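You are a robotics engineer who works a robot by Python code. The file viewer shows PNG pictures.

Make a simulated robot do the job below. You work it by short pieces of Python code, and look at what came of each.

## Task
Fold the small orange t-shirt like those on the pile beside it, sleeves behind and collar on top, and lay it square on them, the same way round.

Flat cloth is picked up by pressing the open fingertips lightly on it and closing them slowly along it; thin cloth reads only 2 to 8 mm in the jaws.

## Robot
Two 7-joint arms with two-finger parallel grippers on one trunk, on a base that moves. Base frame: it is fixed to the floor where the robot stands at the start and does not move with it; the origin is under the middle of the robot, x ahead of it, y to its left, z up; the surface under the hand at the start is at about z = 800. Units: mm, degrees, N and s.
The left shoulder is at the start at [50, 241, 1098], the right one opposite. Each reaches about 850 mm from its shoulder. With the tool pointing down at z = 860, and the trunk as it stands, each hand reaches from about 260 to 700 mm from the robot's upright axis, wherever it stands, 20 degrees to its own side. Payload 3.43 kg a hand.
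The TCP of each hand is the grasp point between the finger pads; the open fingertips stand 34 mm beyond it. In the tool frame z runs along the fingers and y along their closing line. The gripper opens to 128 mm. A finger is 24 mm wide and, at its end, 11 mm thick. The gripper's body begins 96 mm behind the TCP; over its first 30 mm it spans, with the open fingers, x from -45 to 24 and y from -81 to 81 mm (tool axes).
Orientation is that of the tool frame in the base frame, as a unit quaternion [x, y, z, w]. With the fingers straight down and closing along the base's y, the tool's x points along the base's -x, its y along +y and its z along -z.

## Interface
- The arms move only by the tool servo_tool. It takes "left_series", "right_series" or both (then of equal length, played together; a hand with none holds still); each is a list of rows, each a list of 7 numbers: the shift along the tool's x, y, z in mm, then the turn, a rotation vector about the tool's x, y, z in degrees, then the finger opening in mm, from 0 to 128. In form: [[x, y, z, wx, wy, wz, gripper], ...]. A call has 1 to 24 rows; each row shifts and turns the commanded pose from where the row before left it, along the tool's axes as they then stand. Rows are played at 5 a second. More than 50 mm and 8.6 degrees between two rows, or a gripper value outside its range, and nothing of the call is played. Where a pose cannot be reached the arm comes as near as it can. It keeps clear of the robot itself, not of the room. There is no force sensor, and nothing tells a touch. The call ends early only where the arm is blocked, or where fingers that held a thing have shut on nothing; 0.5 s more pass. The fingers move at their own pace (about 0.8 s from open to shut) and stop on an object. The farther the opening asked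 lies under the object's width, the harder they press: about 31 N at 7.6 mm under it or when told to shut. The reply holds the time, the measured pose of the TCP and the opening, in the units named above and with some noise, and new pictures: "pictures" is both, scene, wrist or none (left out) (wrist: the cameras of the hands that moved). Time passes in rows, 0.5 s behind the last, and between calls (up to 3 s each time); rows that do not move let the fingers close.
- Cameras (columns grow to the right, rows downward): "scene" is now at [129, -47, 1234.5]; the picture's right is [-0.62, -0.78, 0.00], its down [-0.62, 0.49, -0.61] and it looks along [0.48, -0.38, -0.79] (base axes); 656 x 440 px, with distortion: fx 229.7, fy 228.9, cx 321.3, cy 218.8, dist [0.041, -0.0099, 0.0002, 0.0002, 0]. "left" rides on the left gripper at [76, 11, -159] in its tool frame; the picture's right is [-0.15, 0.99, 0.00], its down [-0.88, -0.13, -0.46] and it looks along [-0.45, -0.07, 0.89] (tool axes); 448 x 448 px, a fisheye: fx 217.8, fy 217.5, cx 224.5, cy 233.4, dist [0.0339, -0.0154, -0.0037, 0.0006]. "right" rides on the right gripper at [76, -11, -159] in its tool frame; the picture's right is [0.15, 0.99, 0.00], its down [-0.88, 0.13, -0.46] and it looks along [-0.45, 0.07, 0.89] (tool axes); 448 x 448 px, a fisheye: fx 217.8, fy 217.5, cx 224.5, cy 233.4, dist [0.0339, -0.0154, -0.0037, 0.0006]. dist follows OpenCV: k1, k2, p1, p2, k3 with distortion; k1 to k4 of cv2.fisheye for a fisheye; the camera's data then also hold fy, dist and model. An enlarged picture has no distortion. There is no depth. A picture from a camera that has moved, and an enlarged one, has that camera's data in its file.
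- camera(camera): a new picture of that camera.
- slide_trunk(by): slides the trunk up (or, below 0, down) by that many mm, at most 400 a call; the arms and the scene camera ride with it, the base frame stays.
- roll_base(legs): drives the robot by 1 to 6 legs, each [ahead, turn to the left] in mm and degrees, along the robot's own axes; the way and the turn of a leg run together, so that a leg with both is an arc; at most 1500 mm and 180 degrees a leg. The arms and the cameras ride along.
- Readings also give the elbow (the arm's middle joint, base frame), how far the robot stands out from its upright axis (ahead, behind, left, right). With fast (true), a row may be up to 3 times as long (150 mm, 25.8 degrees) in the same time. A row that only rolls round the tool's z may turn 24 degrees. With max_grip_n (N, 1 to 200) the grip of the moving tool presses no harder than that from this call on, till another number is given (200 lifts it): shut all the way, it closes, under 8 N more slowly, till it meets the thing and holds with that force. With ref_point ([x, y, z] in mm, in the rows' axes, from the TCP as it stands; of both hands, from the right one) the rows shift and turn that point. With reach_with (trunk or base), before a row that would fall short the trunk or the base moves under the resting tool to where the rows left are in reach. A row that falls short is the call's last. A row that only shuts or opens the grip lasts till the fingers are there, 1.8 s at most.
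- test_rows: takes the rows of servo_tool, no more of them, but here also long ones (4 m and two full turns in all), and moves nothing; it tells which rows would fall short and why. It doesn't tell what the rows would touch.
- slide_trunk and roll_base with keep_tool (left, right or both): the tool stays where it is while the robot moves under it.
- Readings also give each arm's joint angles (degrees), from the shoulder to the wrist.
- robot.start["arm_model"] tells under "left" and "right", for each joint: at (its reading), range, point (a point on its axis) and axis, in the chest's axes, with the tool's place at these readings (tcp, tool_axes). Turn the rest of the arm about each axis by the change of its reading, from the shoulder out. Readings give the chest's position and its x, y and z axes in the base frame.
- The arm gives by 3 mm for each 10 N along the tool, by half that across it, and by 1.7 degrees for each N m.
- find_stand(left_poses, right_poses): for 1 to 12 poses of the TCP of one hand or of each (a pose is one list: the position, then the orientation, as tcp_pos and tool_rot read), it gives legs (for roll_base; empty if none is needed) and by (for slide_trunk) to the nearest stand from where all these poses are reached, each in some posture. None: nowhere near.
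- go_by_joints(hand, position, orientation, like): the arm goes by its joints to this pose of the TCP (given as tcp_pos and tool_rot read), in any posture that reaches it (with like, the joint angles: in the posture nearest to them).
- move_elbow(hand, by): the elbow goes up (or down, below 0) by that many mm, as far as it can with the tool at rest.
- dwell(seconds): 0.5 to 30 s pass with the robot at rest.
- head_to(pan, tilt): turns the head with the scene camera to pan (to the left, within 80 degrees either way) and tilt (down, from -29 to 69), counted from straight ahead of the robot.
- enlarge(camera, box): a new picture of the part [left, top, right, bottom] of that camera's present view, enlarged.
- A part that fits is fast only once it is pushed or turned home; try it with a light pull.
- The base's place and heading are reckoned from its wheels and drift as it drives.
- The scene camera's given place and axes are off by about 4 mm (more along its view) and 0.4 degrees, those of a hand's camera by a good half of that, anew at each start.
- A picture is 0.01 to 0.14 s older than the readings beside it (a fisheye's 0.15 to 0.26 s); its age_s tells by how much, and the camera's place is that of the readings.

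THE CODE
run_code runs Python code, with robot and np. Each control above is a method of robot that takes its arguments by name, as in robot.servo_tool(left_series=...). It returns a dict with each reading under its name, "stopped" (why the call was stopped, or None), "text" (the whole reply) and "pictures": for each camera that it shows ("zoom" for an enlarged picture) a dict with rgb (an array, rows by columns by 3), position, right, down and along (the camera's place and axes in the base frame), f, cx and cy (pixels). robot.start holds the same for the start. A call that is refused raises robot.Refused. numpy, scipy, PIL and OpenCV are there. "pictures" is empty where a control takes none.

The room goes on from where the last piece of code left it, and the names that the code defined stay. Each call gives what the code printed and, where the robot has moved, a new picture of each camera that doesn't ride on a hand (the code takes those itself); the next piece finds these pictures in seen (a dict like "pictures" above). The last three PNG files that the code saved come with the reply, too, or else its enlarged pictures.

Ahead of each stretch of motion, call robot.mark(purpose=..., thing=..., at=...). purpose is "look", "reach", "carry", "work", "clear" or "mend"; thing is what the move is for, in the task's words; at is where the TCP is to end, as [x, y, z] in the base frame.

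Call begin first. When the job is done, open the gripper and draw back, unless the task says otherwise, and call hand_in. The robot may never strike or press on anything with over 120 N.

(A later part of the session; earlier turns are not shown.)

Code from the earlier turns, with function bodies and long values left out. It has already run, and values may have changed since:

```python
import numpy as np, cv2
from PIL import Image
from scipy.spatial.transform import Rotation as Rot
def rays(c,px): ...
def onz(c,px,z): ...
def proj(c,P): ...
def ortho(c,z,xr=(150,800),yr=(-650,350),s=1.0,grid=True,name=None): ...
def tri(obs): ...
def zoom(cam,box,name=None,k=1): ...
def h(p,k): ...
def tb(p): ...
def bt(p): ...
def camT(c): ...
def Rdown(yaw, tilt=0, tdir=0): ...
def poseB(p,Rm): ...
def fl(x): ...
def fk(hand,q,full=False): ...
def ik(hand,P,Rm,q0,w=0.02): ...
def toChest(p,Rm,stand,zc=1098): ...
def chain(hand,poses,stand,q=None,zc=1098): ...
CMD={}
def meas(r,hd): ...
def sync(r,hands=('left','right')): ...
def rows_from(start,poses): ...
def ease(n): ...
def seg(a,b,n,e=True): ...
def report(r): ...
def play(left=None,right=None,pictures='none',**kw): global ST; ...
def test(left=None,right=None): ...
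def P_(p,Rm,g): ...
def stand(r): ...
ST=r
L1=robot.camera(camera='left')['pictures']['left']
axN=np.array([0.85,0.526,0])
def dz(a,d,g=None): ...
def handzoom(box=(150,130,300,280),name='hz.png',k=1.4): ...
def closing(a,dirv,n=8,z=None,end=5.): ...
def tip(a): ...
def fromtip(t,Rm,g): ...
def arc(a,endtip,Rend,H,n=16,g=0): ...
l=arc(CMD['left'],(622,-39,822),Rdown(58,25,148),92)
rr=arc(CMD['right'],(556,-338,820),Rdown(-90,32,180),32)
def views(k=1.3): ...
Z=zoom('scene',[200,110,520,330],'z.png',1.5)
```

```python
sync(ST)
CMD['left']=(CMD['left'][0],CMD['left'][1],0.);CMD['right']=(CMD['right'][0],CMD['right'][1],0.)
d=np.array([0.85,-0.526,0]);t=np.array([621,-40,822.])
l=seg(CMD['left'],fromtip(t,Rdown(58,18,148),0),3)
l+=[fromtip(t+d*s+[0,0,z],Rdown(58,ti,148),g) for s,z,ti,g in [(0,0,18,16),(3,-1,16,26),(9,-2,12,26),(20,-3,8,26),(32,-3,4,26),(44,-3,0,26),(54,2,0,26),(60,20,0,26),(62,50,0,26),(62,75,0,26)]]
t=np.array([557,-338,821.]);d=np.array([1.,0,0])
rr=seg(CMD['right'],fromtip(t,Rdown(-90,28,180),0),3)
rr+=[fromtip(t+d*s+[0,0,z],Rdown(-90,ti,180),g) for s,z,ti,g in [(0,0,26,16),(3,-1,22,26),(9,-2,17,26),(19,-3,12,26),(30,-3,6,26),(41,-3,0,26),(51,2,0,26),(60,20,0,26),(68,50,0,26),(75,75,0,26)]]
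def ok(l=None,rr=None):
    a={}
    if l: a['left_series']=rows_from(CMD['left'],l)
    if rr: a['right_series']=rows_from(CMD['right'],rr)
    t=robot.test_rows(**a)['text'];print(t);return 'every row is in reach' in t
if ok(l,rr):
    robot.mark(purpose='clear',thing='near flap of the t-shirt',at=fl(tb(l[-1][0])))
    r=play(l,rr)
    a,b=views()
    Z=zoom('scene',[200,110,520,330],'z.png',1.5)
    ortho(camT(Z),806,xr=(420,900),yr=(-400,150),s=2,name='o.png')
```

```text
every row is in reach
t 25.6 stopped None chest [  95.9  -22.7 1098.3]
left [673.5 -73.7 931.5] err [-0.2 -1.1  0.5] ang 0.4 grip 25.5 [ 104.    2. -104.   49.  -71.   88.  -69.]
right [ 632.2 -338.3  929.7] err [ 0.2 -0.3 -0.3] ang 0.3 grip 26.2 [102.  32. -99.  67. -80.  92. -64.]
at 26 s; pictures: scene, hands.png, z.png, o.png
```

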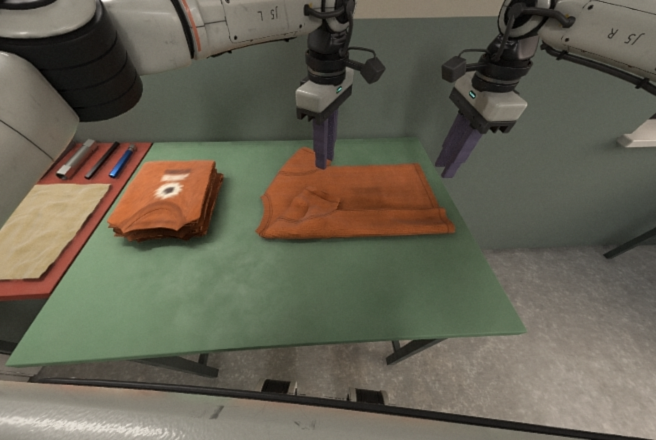

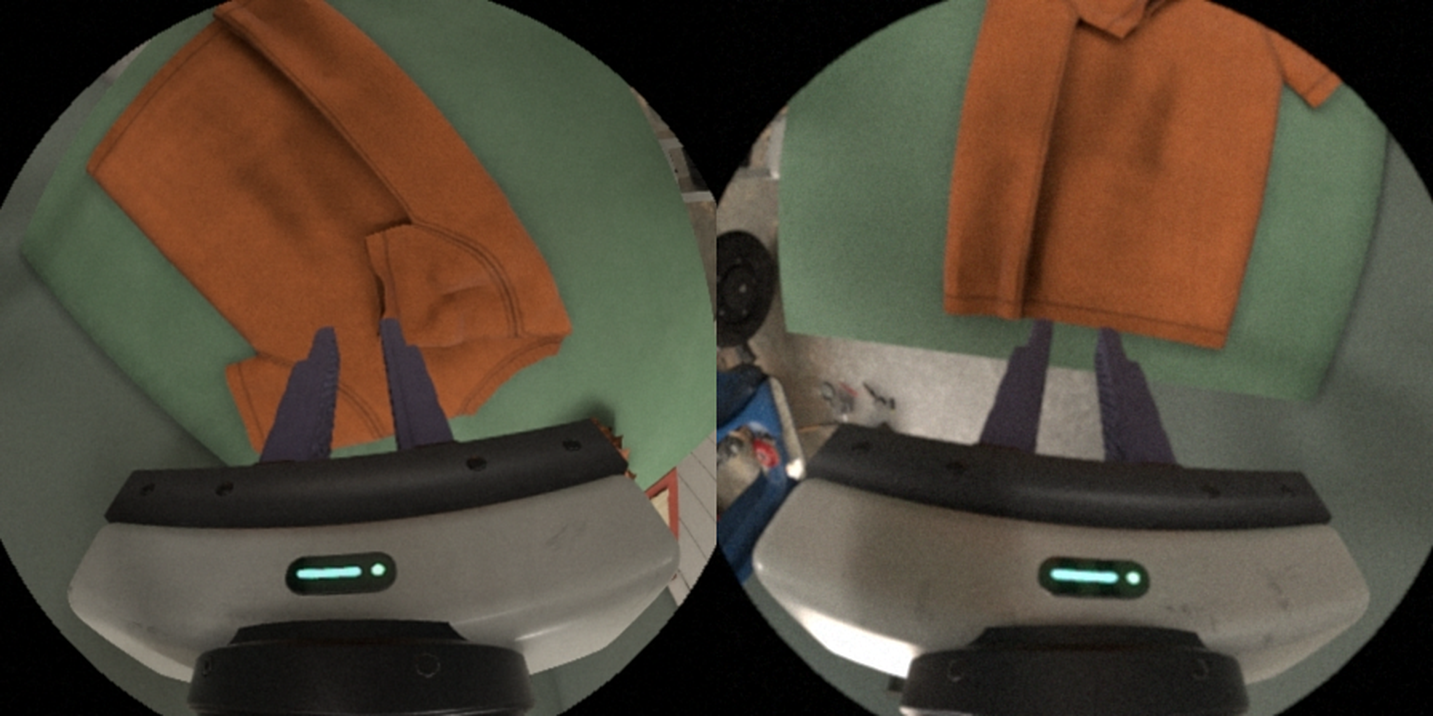

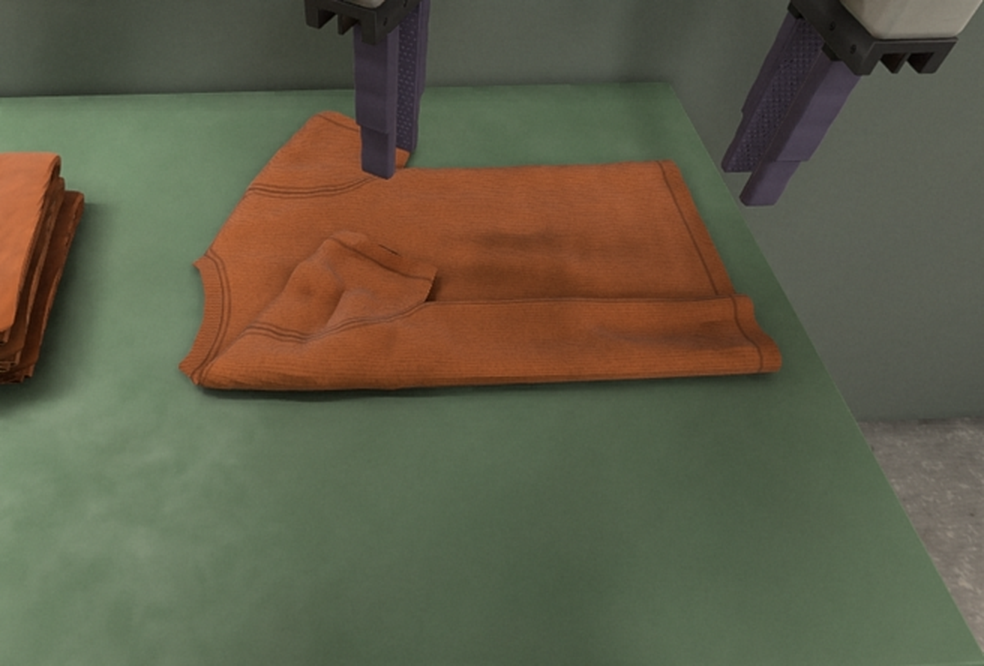

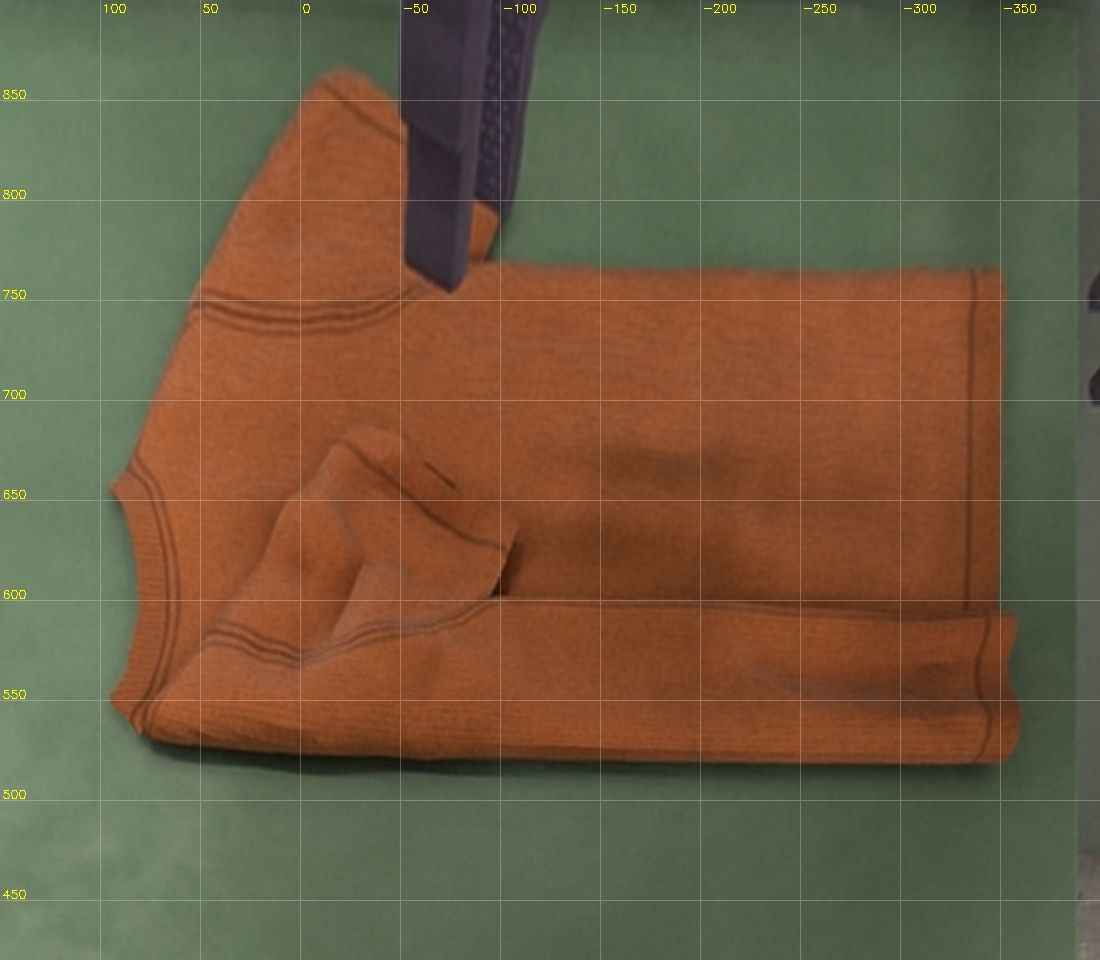

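```python
L2,R2=a,b
a_=ortho(camT(L2),803,xr=(480,930),yr=(-420,150),s=1.5);b_=ortho(camT(R2),803,xr=(480,930),yr=(-420,150),s=1.5)
Image.fromarray(np.vstack([a_,b_])).save('o.png')
qL=np.array(ST['left_joint angles']);qR=np.array(ST['right_joint angles'])
for st in [(160,-32,-8.5),(160,-45,-16),(160,-80,-10),(165,-110,-8),(160,-150,-8)]:
    print(st)
    chain('left',[((823,-55,836),Rdown(58)),((826,-25,836),Rdown(148,18,-32))],st,q=qL)
    chain('right',[((752,-338,836),Rdown(-90))],st,q=qR)
# torso silhouette
for nm,c in (('L1',L1),):
    im=ortho(camT(c),800,xr=(100,400),yr=(-300,300),s=2,name='t.png');print(camT(c)['position'])
```

```text
(160, -32, -8.5)
left [823 -55 836] err 14.3 [  89.  -12. -106.    8.  -75.   84.  -95.] elb [350. 160. -13.]
left [826 -25 836] err 41.8 [  88.   -9. -106.    4.  -71.   76.  -11.] elb [352. 173. -19.]
right [ 752 -338  836] err 0.0 [  91.   18. -100.   43.  -82.   84.  -74.] elb [ 350. -320.    3.]
(160, -45, -16)
left [823 -55 836] err 0.0 [  93.   10. -108.   34.  -74.   82.  -83.] elb [359. 274.   9.]
left [826 -25 836] err 0.0 [  98.   32. -111.   72.  -86.   60.   25.] elb [322. 387.  31.]
right [ 752 -338  836] err 1.0 [  88.   -7. -100.    9.  -81.   87.  -90.] elb [ 355. -182.  -13.]
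(160, -80, -10)
left [823 -55 836] err 0.0 [  91.   -0. -107.   20.  -73.   85.  -93.] elb [360. 221.  -3.]
left [826 -25 836] err 0.0 [  98.   26. -112.   67.  -82.   59.   18.] elb [335. 360.  31.]
right [ 752 -338  836] err 0.0 [  91.   11. -100.   41.  -82.   84.  -70.] elb [ 358. -281.    2.]
(165, -110, -8)
left [823 -55 836] err 0.0 [  92.    4. -108.   27.  -74.   83.  -92.] elb [361. 243.   3.]
left [826 -25 836] err 0.0 [  98.   27. -112.   68.  -81.   58.   15.] elb [332. 367.  31.]
right [ 752 -338  836] err 0.0 [  92.   14. -100.   49.  -82.   84.  -64.] elb [ 356. -296.    5.]
(160, -150, -8)
left [823 -55 836] err 0.0 [  92.   10. -108.   33.  -74.   83.  -93.] elb [359. 277.   7.]
left [826 -25 836] err 0.0 [  98.   32. -112.   68.  -80.   58.   11.] elb [321. 391.  30.]
right [ 752 -338  836] err 0.0 [  91.    8. -100.   45.  -82.   84.  -62.] elb [ 360. -264.    3.]
[ 422.5 -116.3 1059.4]
at 26 s; pictures: o.png, t.png
```

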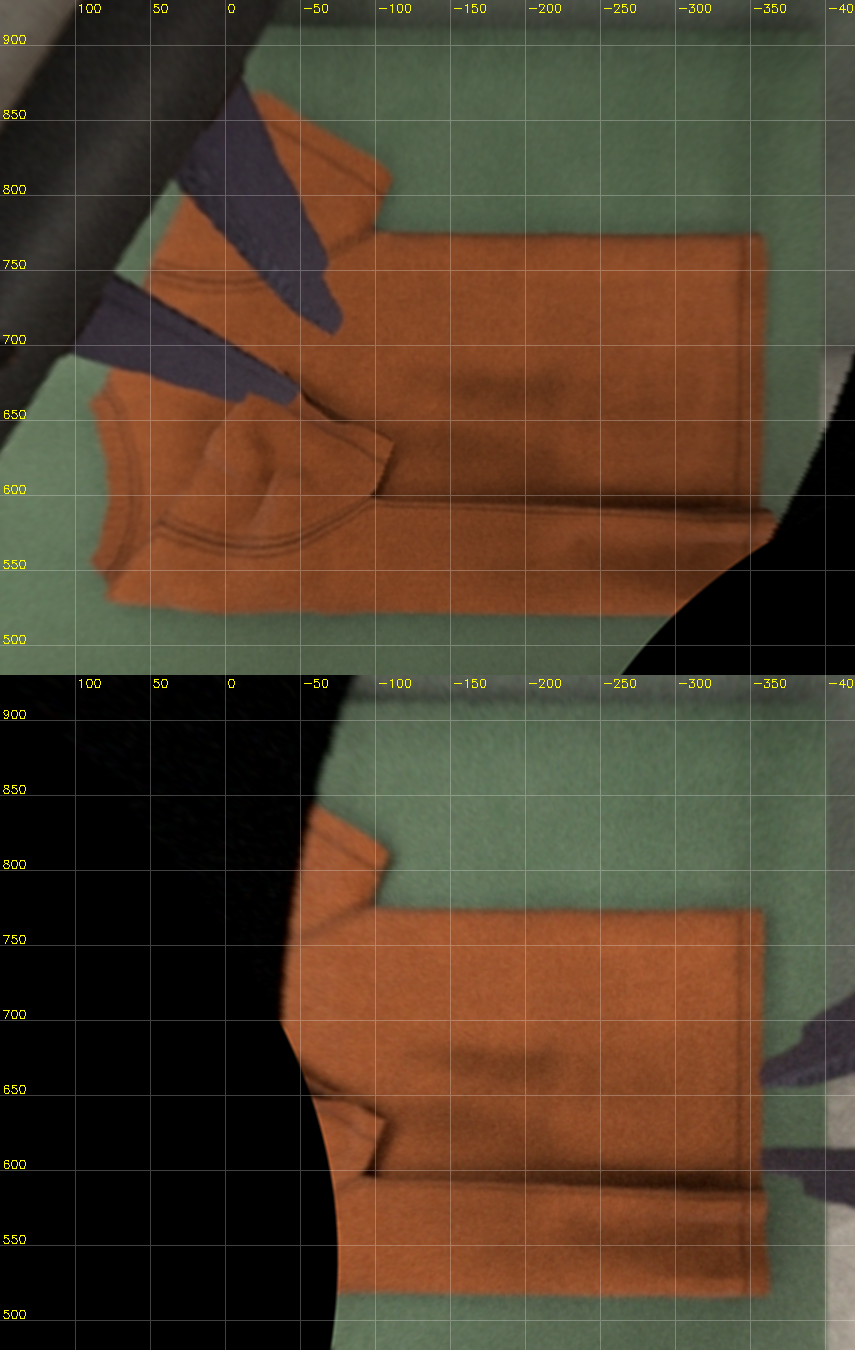

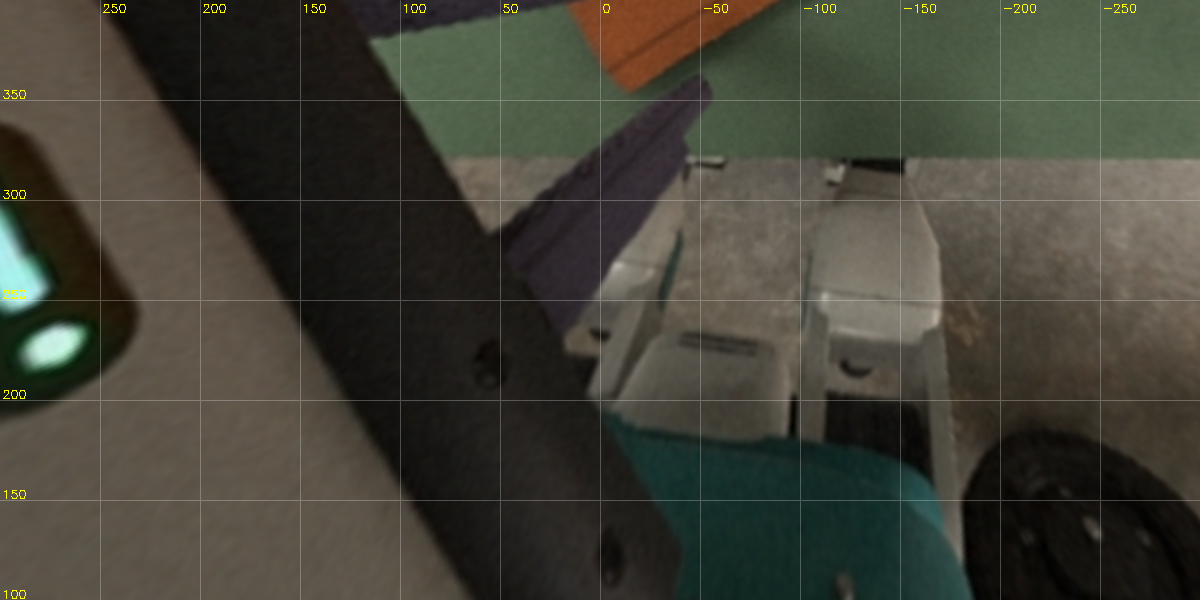

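```python
axF=np.array([-0.835,0.55,0])
robot.mark(purpose='reach',thing='far sleeve and far hem corner of the t-shirt',at=fl(tb((826,-57.6,833))))
r=robot.roll_base(legs=[[85,-5]]);ST=r
print(r['stopped'],stand(r));sync(r)
Lh=P_((826,-57.6,870),Rdown(56.6),45);Rh=P_((757.5,-342,870),Rdown(-90),42)
l=seg(CMD['left'],Lh,6);rr=seg(CMD['right'],Rh,6)
if ok(l+[dz(Lh,-38)],rr+[dz(Rh,-38)]):
    r=play(l,rr)
    L3,R3=views()
    a_=ortho(camT(L3),803,xr=(660,930),yr=(-420,100),s=2);b_=ortho(camT(R3),803,xr=(660,930),yr=(-420,100),s=2)
    Image.fromarray(np.vstack([a_,b_])).save('o.png')
```

```text
stopped in leg 1: the robot was blocked; the commanded pose is now the measured one (np.float64(169.09665890525145), np.float64(-36.6694688682704), -13.0)
every row is in reach
t 30.0 stopped None chest [ 169.2  -36.6 1098.3]
left [825.9 -57.4 869.8] err [-0.1  0.2 -0.2] ang 0.2 grip 45.8 [  94.   -1. -106.   21.  -73.   88.  -89.]
right [ 757.5 -341.3  869.9] err [-0.   0.7 -0.1] ang 0.3 grip 40.2 [ 93.   9. -99.  33. -81.  88. -79.]
at 30 s; pictures: scene, hands.png, o.png
```

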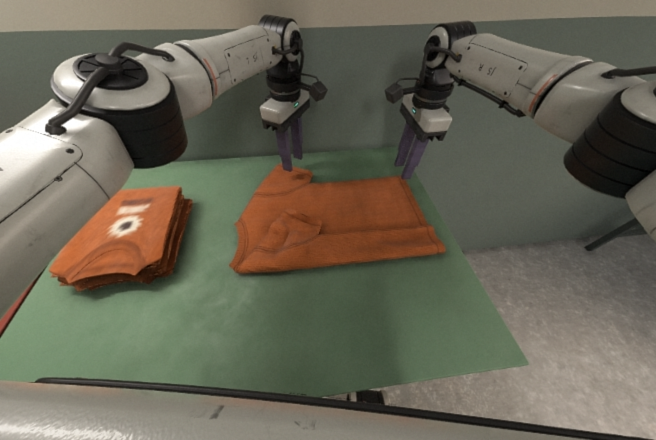

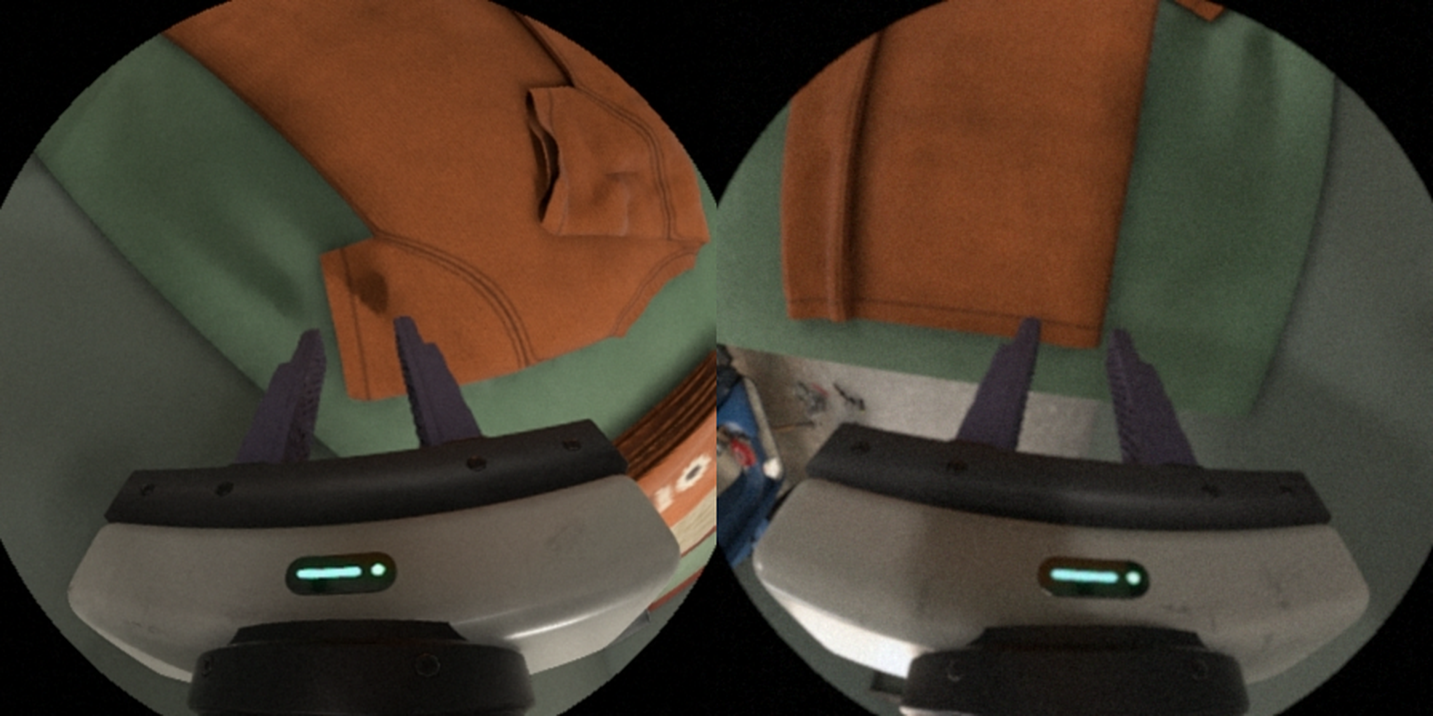

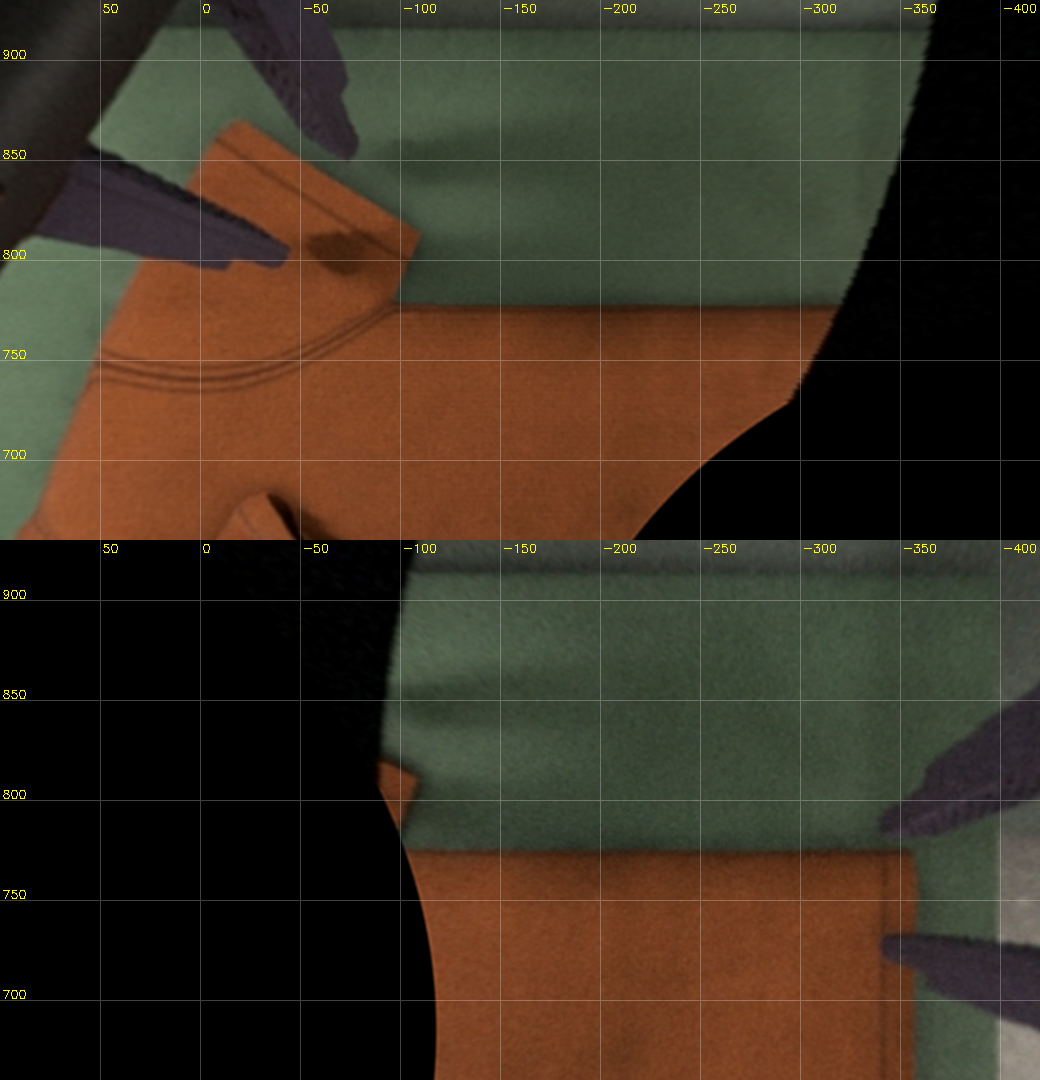

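```python
La=P_((825.5,-55.6,833),Rdown(56.6),45);Ra=P_((757.5,-341,833),Rdown(-90),42)
l=seg(CMD['left'],La,4)+closing(La,axF);rr=seg(CMD['right'],Ra,4)+closing(Ra,[-1,0,0])
if ok(l,rr):
    r=play(l,rr);handzoom()
```

```text
every row is in reach
t 38.1 stopped None chest [ 168.2  -36.5 1098.3]
left [809.4 -45.5 836.5] err [ 0.6 -0.9  3.5] ang 0.4 grip 5.9 [  93.    8. -107.   40.  -75.   81.  -80.]
right [ 740.1 -340.7  837.1] err [1.1 0.3 4.1] ang 0.5 grip 4.9 [  91.   15. -100.   46.  -83.   84.  -73.]
at 39 s; pictures: scene, hz.png
```

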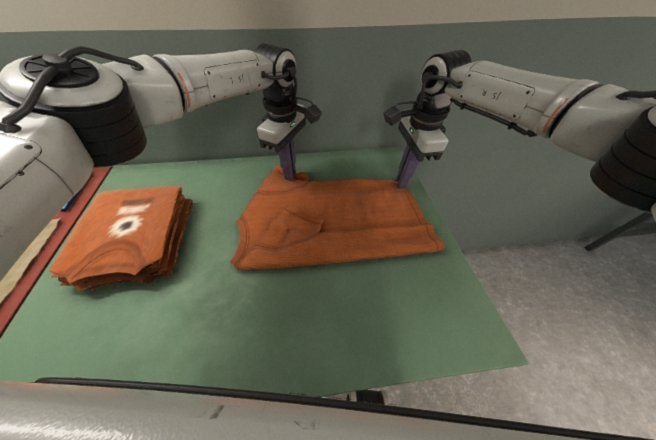

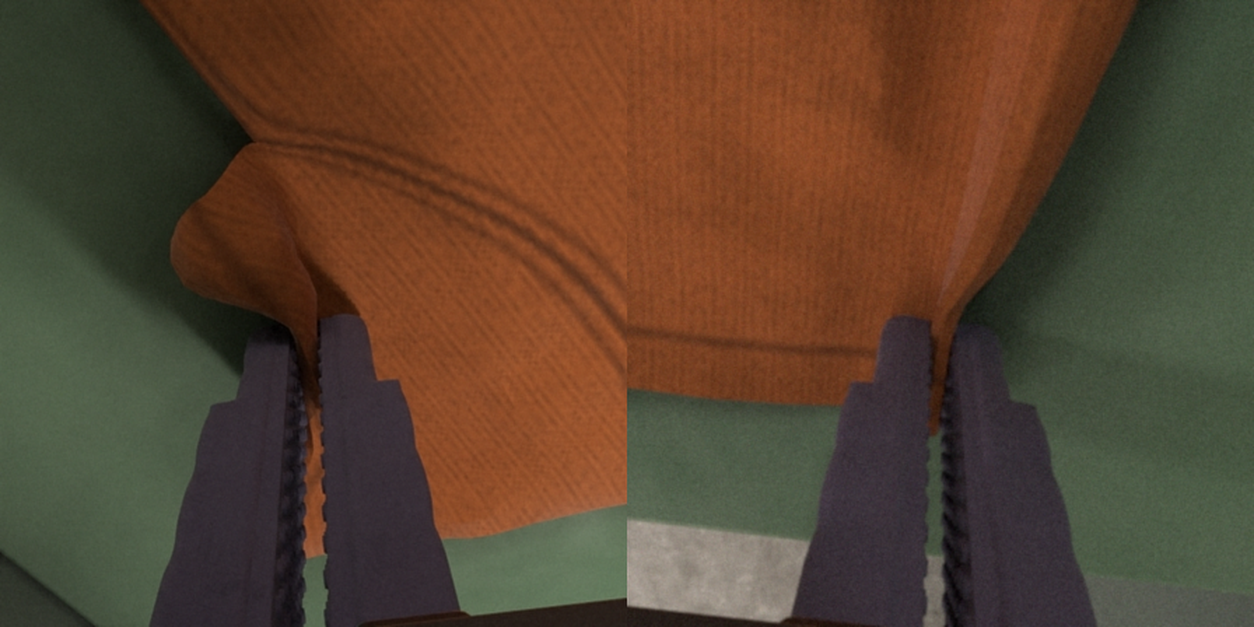

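```python
l=arc(CMD['left'],(603,-44,834),Rdown(123,30,32),92)
rr=arc(CMD['right'],(662,-340,821),Rdown(-90,32,0),32)
if ok(l,rr):
    robot.mark(purpose='work',thing='far side and sleeve of the t-shirt',at=fl(tb(l[-1][0])))
    r=play(l,rr)
    a,b=views()
    Z=zoom('scene',[200,130,500,330],'z.png',1.5)
    a_=ortho(camT(a),810,xr=(480,760),yr=(-400,130),s=1.8);b_=ortho(camT(b),810,xr=(480,760),yr=(-400,130),s=1.8)
    Image.fromarray(np.vstack([a_,b_])).save('o.png')
```

```text
every row is in reach
t 42.3 stopped None chest [ 169.2  -36.8 1098.1]
left [588.1 -53.5 862.9] err [-0.4 -0.5 -0.5] ang 0.3 grip 3.8 [ 117.    4. -120.  112.  -91.   81.   58.]
right [ 644.  -340.   849.2] err [ 0.   0.  -0.6] ang 0.2 grip 3.1 [  95.   52. -105.  115. -120.   60.  -29.]
at 43 s; pictures: scene, hands.png, z.png, o.png
```

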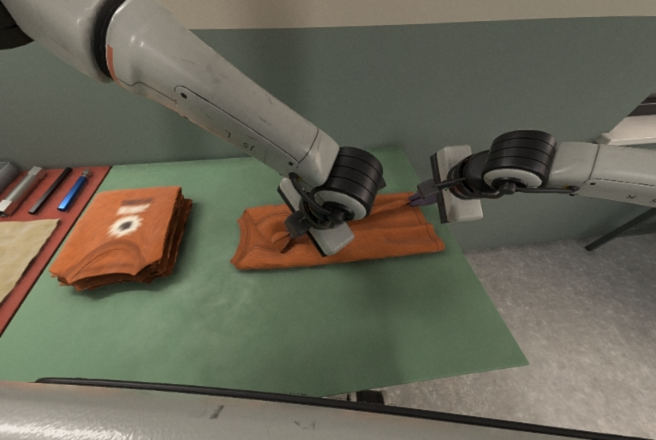

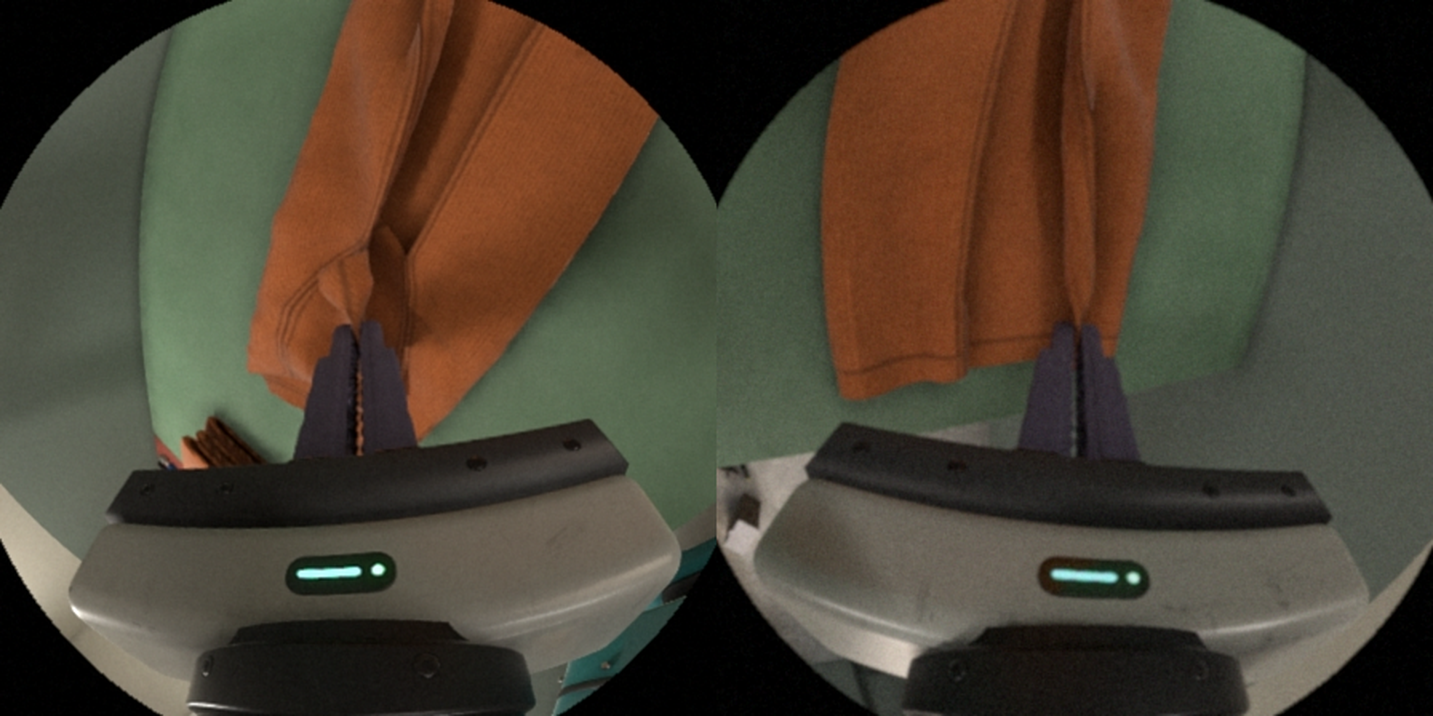

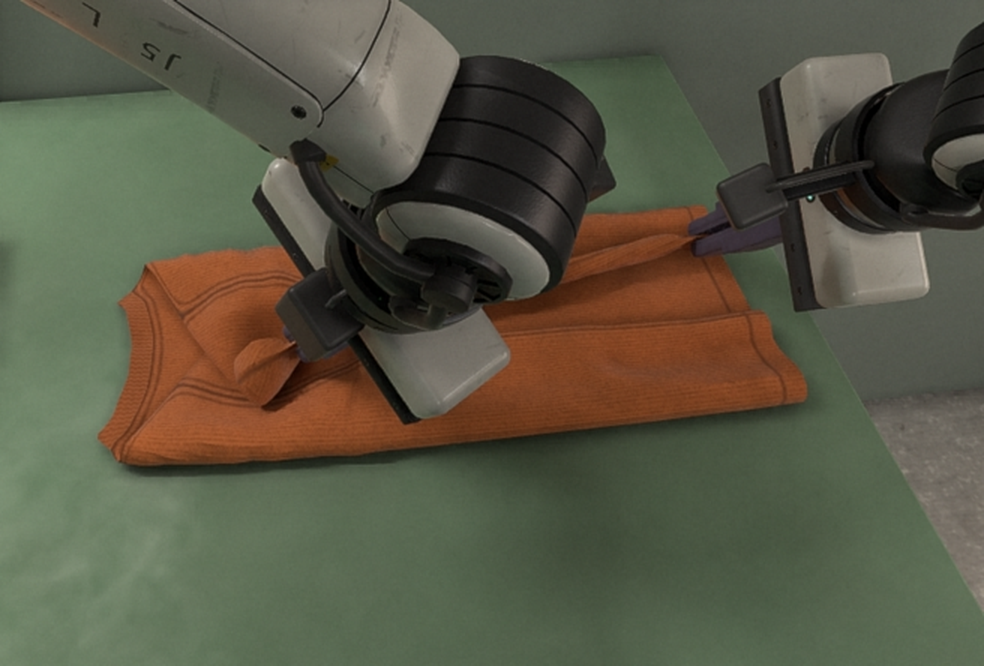

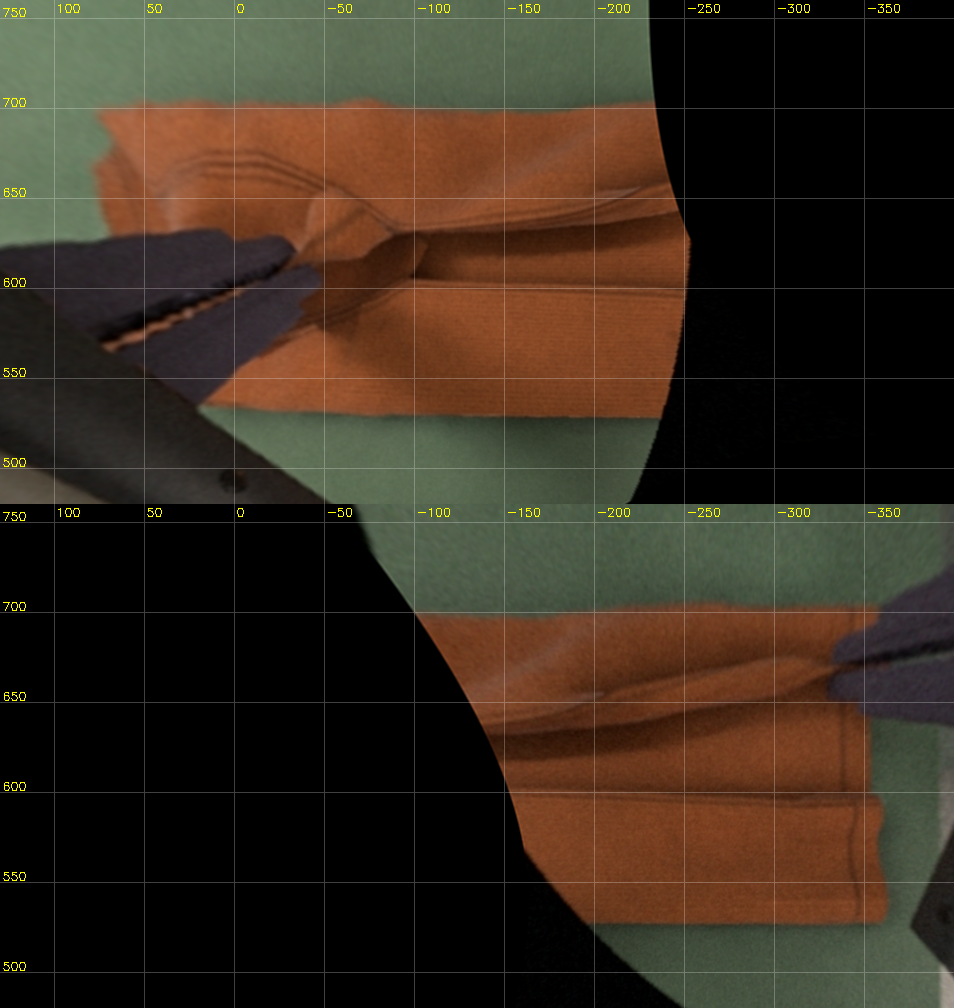

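```python
d=np.array([-0.85,-0.526,0]);t=np.array([602,-44,831.])
l=[fromtip(t+d*s+[0,0,z],Rdown(123,ti,32),g) for s,z,ti,g in [(0,1,29,0),(0,0,28,16),(3,-1,25,26),(9,-2,20,26),(20,-3,14,26),(32,-3,8,26),(44,-3,3,26),(52,3,0,26),(56,20,0,26),(56,48,0,30),(56,70,0,40)]]
t=np.array([661,-340,821.]);d=np.array([-1.,0,0])
rr=[fromtip(t+d*s+[0,0,z],Rdown(-90,ti,0),g) for s,z,ti,g in [(0,0,30,0),(0,0,26,16),(3,-1,22,26),(9,-2,17,26),(18,-2,12,26),(27,-1,6,26),(35,2,0,26),(42,14,0,26),(46,35,0,26),(46,60,0,30),(46,80,0,40)]]
if ok(l,rr):
    robot.mark(purpose='clear',thing='far flap of the t-shirt',at=fl(tb(l[-1][0])))
    r=play(l,rr)
    a,b=views()
    Z=zoom('scene',[200,130,500,330],'z.png',1.5)
    a_=ortho(camT(a),810,xr=(480,760),yr=(-400,130),s=1.8);b_=ortho(camT(b),810,xr=(480,760),yr=(-400,130),s=1.8);c_=ortho(camT(Z),810,xr=(480,760),yr=(-400,130),s=1.8)
    Image.fromarray(np.vstack([a_,b_,c_])).save('o.png')
```

```text
every row is in reach
t 45.7 stopped None chest [ 169.2  -36.6 1098.3]
left [554.6 -73.4 935.2] err [0.2 0.1 0.2] ang 0.2 grip 39.5 [ 116.   22. -104.  108.  -69.   79.   36.]
right [ 615.1 -340.1  935. ] err [ 0.1 -0.1  0. ] ang 0.2 grip 40.2 [106.  39. -99.  90. -78.  90. -52.]
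at 46 s; pictures: scene, hands.png, z.png, o.png
```

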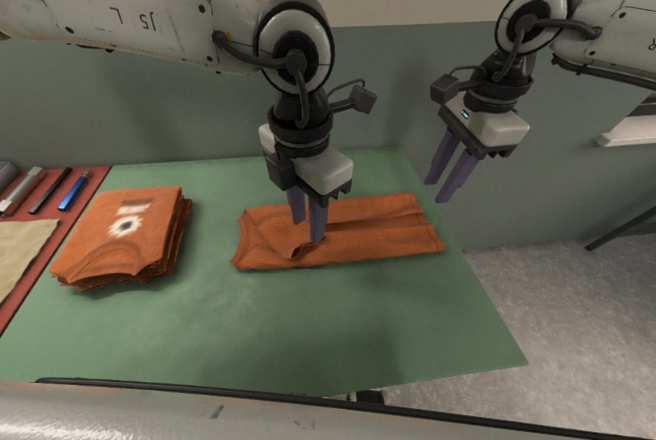

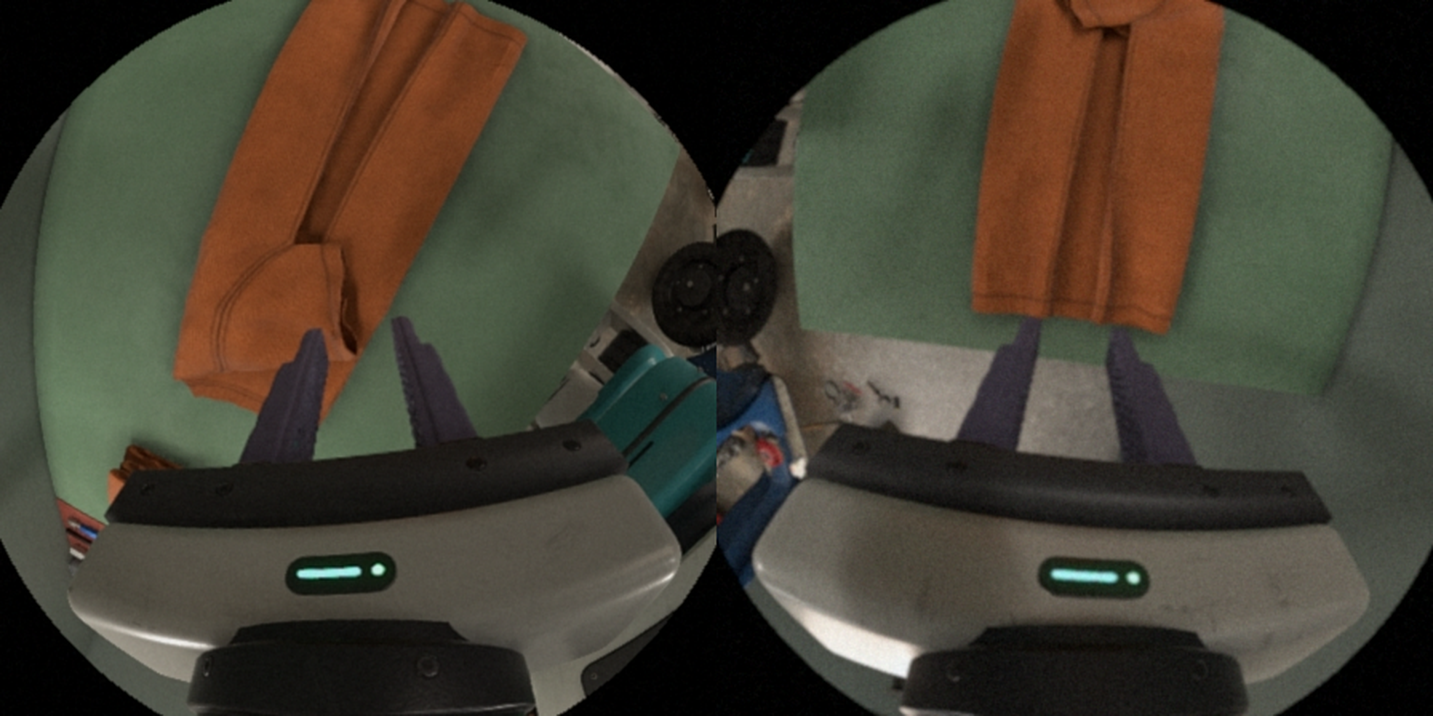

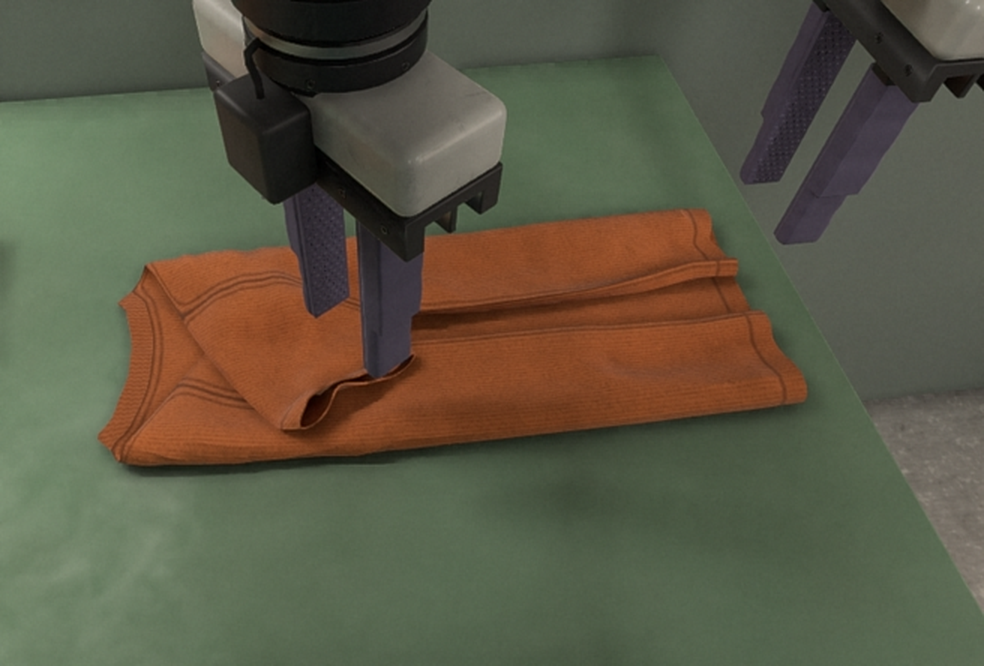

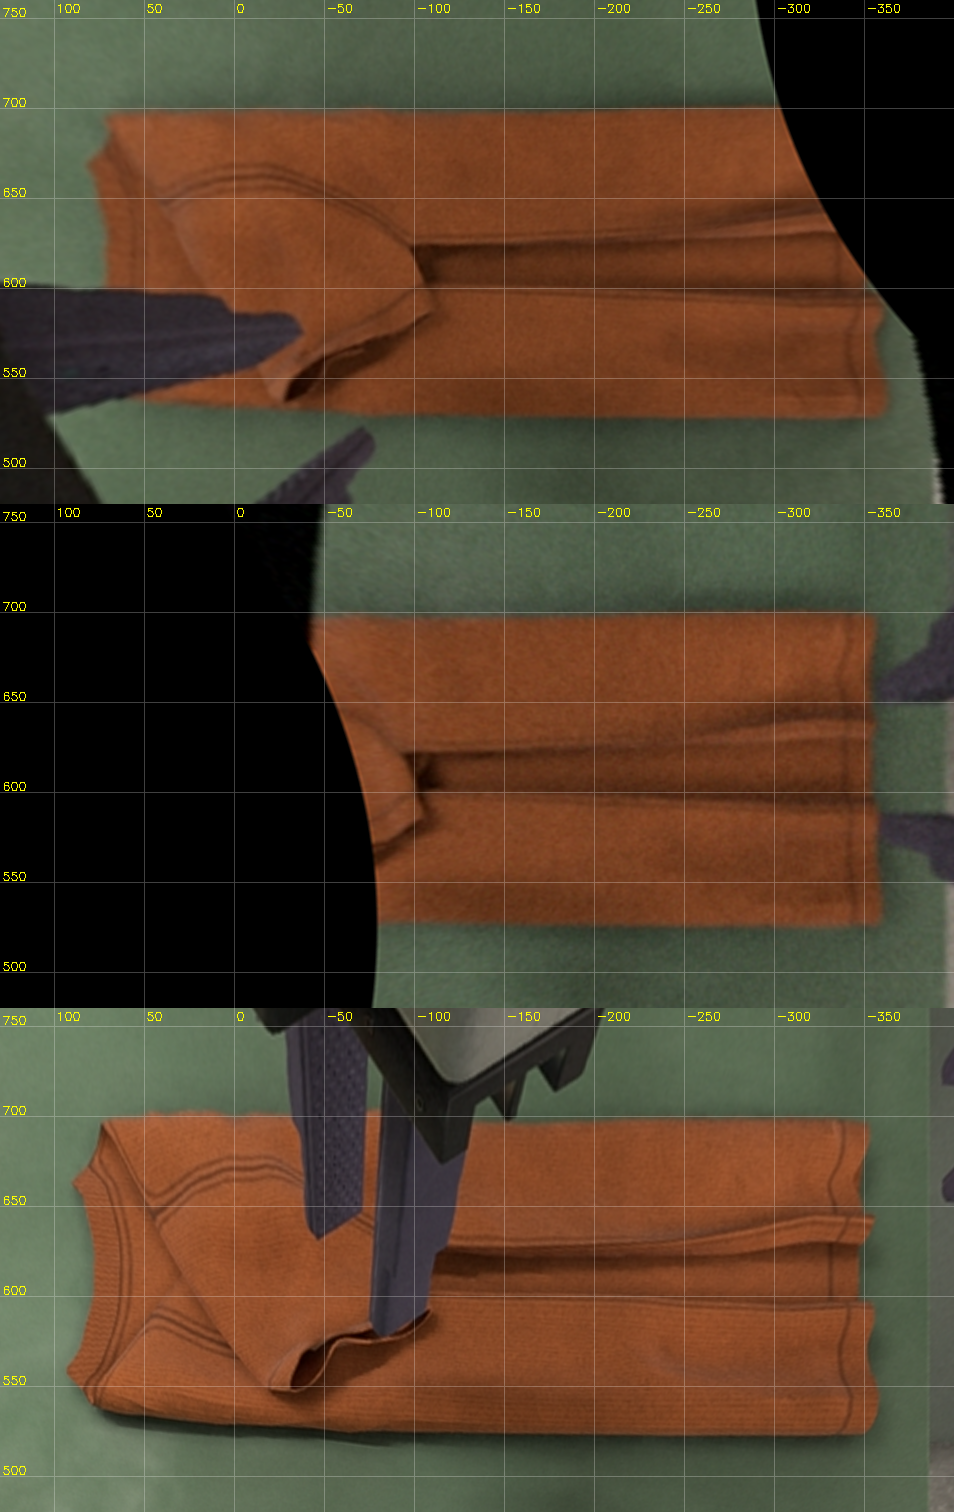

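```python
def Rt(yaw,tu=0,tv=0):
    # fingers lean toward +u by tu (about the closing line v), then toward +v by tv
    return Rot.from_euler('x',tv,degrees=True).as_matrix()@Rdown(yaw,tu,0)
print(Rt(0,0,20)[:,2])
st=(130,-18,-38)
def hemfold(tl,tr,uL=676,uR=551):
    L_=arc(fromtip((uL,-321,802),Rt(180,tl),0),(uL,40,833),Rt(180,tl,-25),135,n=22)
    R_=arc(fromtip((uR,-321,802),Rt(0,tr),0),(uR,40,833),Rt(0,tr,-25),135,n=22)
    return L_,R_
L_,R_=hemfold(3,20)
def segdist(a0,a1,b0,b1):
    t=np.linspace(0,1,25)[:,None];A=a0+(a1-a0)*t;B=b0+(b1-b0)*t
    return np.linalg.norm(A[:,None]-B[None],axis=2).min()
def both(L_,R_,st,qL,qR,zc=1098):
    for a,b in zip(L_,R_):
        qL,e1=ik('left',*toChest(a[0],a[1],st,zc),qL);qR,e2=ik('right',*toChest(b[0],b[1],st,zc),qR)
        A=fk('left',qL,True);B=fk('right',qR,True)
        print(a[0].round(),'e %.0f %.0f'%(e1,e2),qL.round(),qR.round(),'fore-fore %.0f'%segdist(A[2][3],A[2][5],B[2][3],B[2][5]),'f-h %.0f %.0f'%(segdist(A[2][3],A[2][5],B[2][5],B[0]),segdist(B[2][3],B[2][5],A[2][5],A[0])))
    return qL,qR
qL=np.array(ST['left_joint angles']);qR=np.array(ST['right_joint angles'])
both([fromtip((676,-340,802),Rt(180,3),0)]+L_[2::3],[fromtip((551,-340,802),Rt(0,20),0)]+R_[2::3],st,qL,qR);
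```

```text
[ 0.   0.3 -0.9]
[ 674. -340.  836.] e 0 0 [  95.   -0. -114.   36.  -71.   79.   72.] [  95.   19. -105.   92.  -98.   61. -141.] fore-fore 190 f-h 187 204
[ 674. -312.  875.] e 0 0 [ 102.   10. -113.   54.  -71.   78.   78.] [ 100.   16. -103.   95.  -97.   66. -137.] fore-fore 197 f-h 192 204
[ 674. -275.  926.] e 0 0 [ 109.   21. -111.   69.  -70.   78.   82.] [ 106.   10. -100.   95.  -93.   72. -132.] fore-fore 200 f-h 194 204
[ 674. -199.  972.] e 0 0 [ 117.   38. -111.   87.  -71.   78.   84.] [ 113.   -2.  -96.   92.  -89.   79. -125.] fore-fore 201 f-h 195 204
[674. -99. 986.] e 0 0 [ 123.   59. -110.  104.  -73.   80.   81.] [ 117.  -20.  -93.   81.  -87.   85. -119.] fore-fore 199 f-h 194 204
[674. -12. 962.] e 0 60 [ 124.   79. -111.  114.  -77.   81.   73.] [ 113.  -21.  -90.   88.  -94.   82. -112.] fore-fore 251 f-h 238 250
[674.  38. 917.] e 0 104 [ 122.   93. -113.  119.  -81.   77.   64.] [ 101.  -21.  -90.   93. -106.   82. -110.] fore-fore 289 f-h 272 286
[674.  53. 875.] e 0 121 [ 118.   99. -117.  119.  -83.   70.   58.] [  83.  -21.  -90.   95. -124.   89. -113.] fore-fore 309 f-h 291 301
at 46 s; pictures: none, as the robot has not moved
```

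```python
robot.mark(purpose='reach',thing='hem of the t-shirt',at=fl(tb((676,-340,835))))
r=robot.roll_base(legs=[[-42,-22]]);ST=r
print(r['stopped'],stand(r));sync(r)
print(CMD['left'][0],CMD['right'][0])
Lh=fromtip((676,-340,850),Rt(180,7),42);Rh=fromtip((551,-340,850),Rt(0,21),42)
l=seg(CMD['left'],Lh,16);rr=seg(CMD['right'],Rh,16)
l2=[dz(Lh,-50),fromtip((676,-321,802),Rt(180,7),0),fromtip((676,-270,900),Rt(180,7),0),fromtip((676,-150,950),Rt(180,7,-7),0)]
r2=[dz(Rh,-50),fromtip((551,-321,802),Rt(0,21),0),fromtip((551,-270,900),Rt(0,21),0),fromtip((551,-150,950),Rt(0,21,-7),0)]
print(ok(l+l2,rr+r2))
both(l[1::2],rr[1::2],stand(r),np.array(r['left_joint angles']),np.array(r['right_joint angles']));
```

```text
None (np.float64(130.23735747360226), np.float64(-19.846428351044374), -34.7)
[ 473.2 -198.8  934.9] [ 429.1 -468.5  934.8]
every row is in reach
True
[ 489. -210.  931.] e 0 0 [ 115.   21. -106.  104.  -69.   78.   40.] [105.  37. -99.  92. -80.  89. -58.] fore-fore 249 f-h 249 249
[ 513. -227.  925.] e 0 0 [ 114.   19. -108.   99.  -70.   78.   45.] [104.  35. -99.  94. -83.  87. -67.] fore-fore 217 f-h 217 217
[ 541. -247.  917.] e 0 0 [ 113.   17. -110.   92.  -71.   77.   52.] [104.  33. -99.  96. -86.  84. -78.] fore-fore 186 f-h 186 186
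[ 573. -269.  909.] e 0 0 [ 111.   14. -112.   82.  -71.   77.   58.] [103.  31. -99.  98. -90.  80. -91.] fore-fore 166 f-h 166 166
[ 604. -292.  901.] e 0 0 [ 109.    9. -113.   72.  -70.   77.   65.] [ 101.   29.  -99.   99.  -93.   76. -105.] fore-fore 161 f-h 160 161
[ 632. -312.  894.] e 0 0 [ 106.    5. -114.   60.  -70.   78.   69.] [ 100.   28.  -99.   99.  -96.   72. -119.] fore-fore 169 f-h 165 169
[ 656. -328.  888.] e 0 0 [ 103.   -1. -115.   47.  -69.   79.   72.] [  99.   26.  -99.   99.  -97.   69. -131.] fore-fore 177 f-h 173 180
[ 672. -340.  884.] e 0 0 [ 100.   -5. -116.   35.  -69.   81.   72.] [  98.   25.  -99.   98.  -97.   67. -139.] fore-fore 177 f-h 172 189
at 48 s; pictures: scene
```

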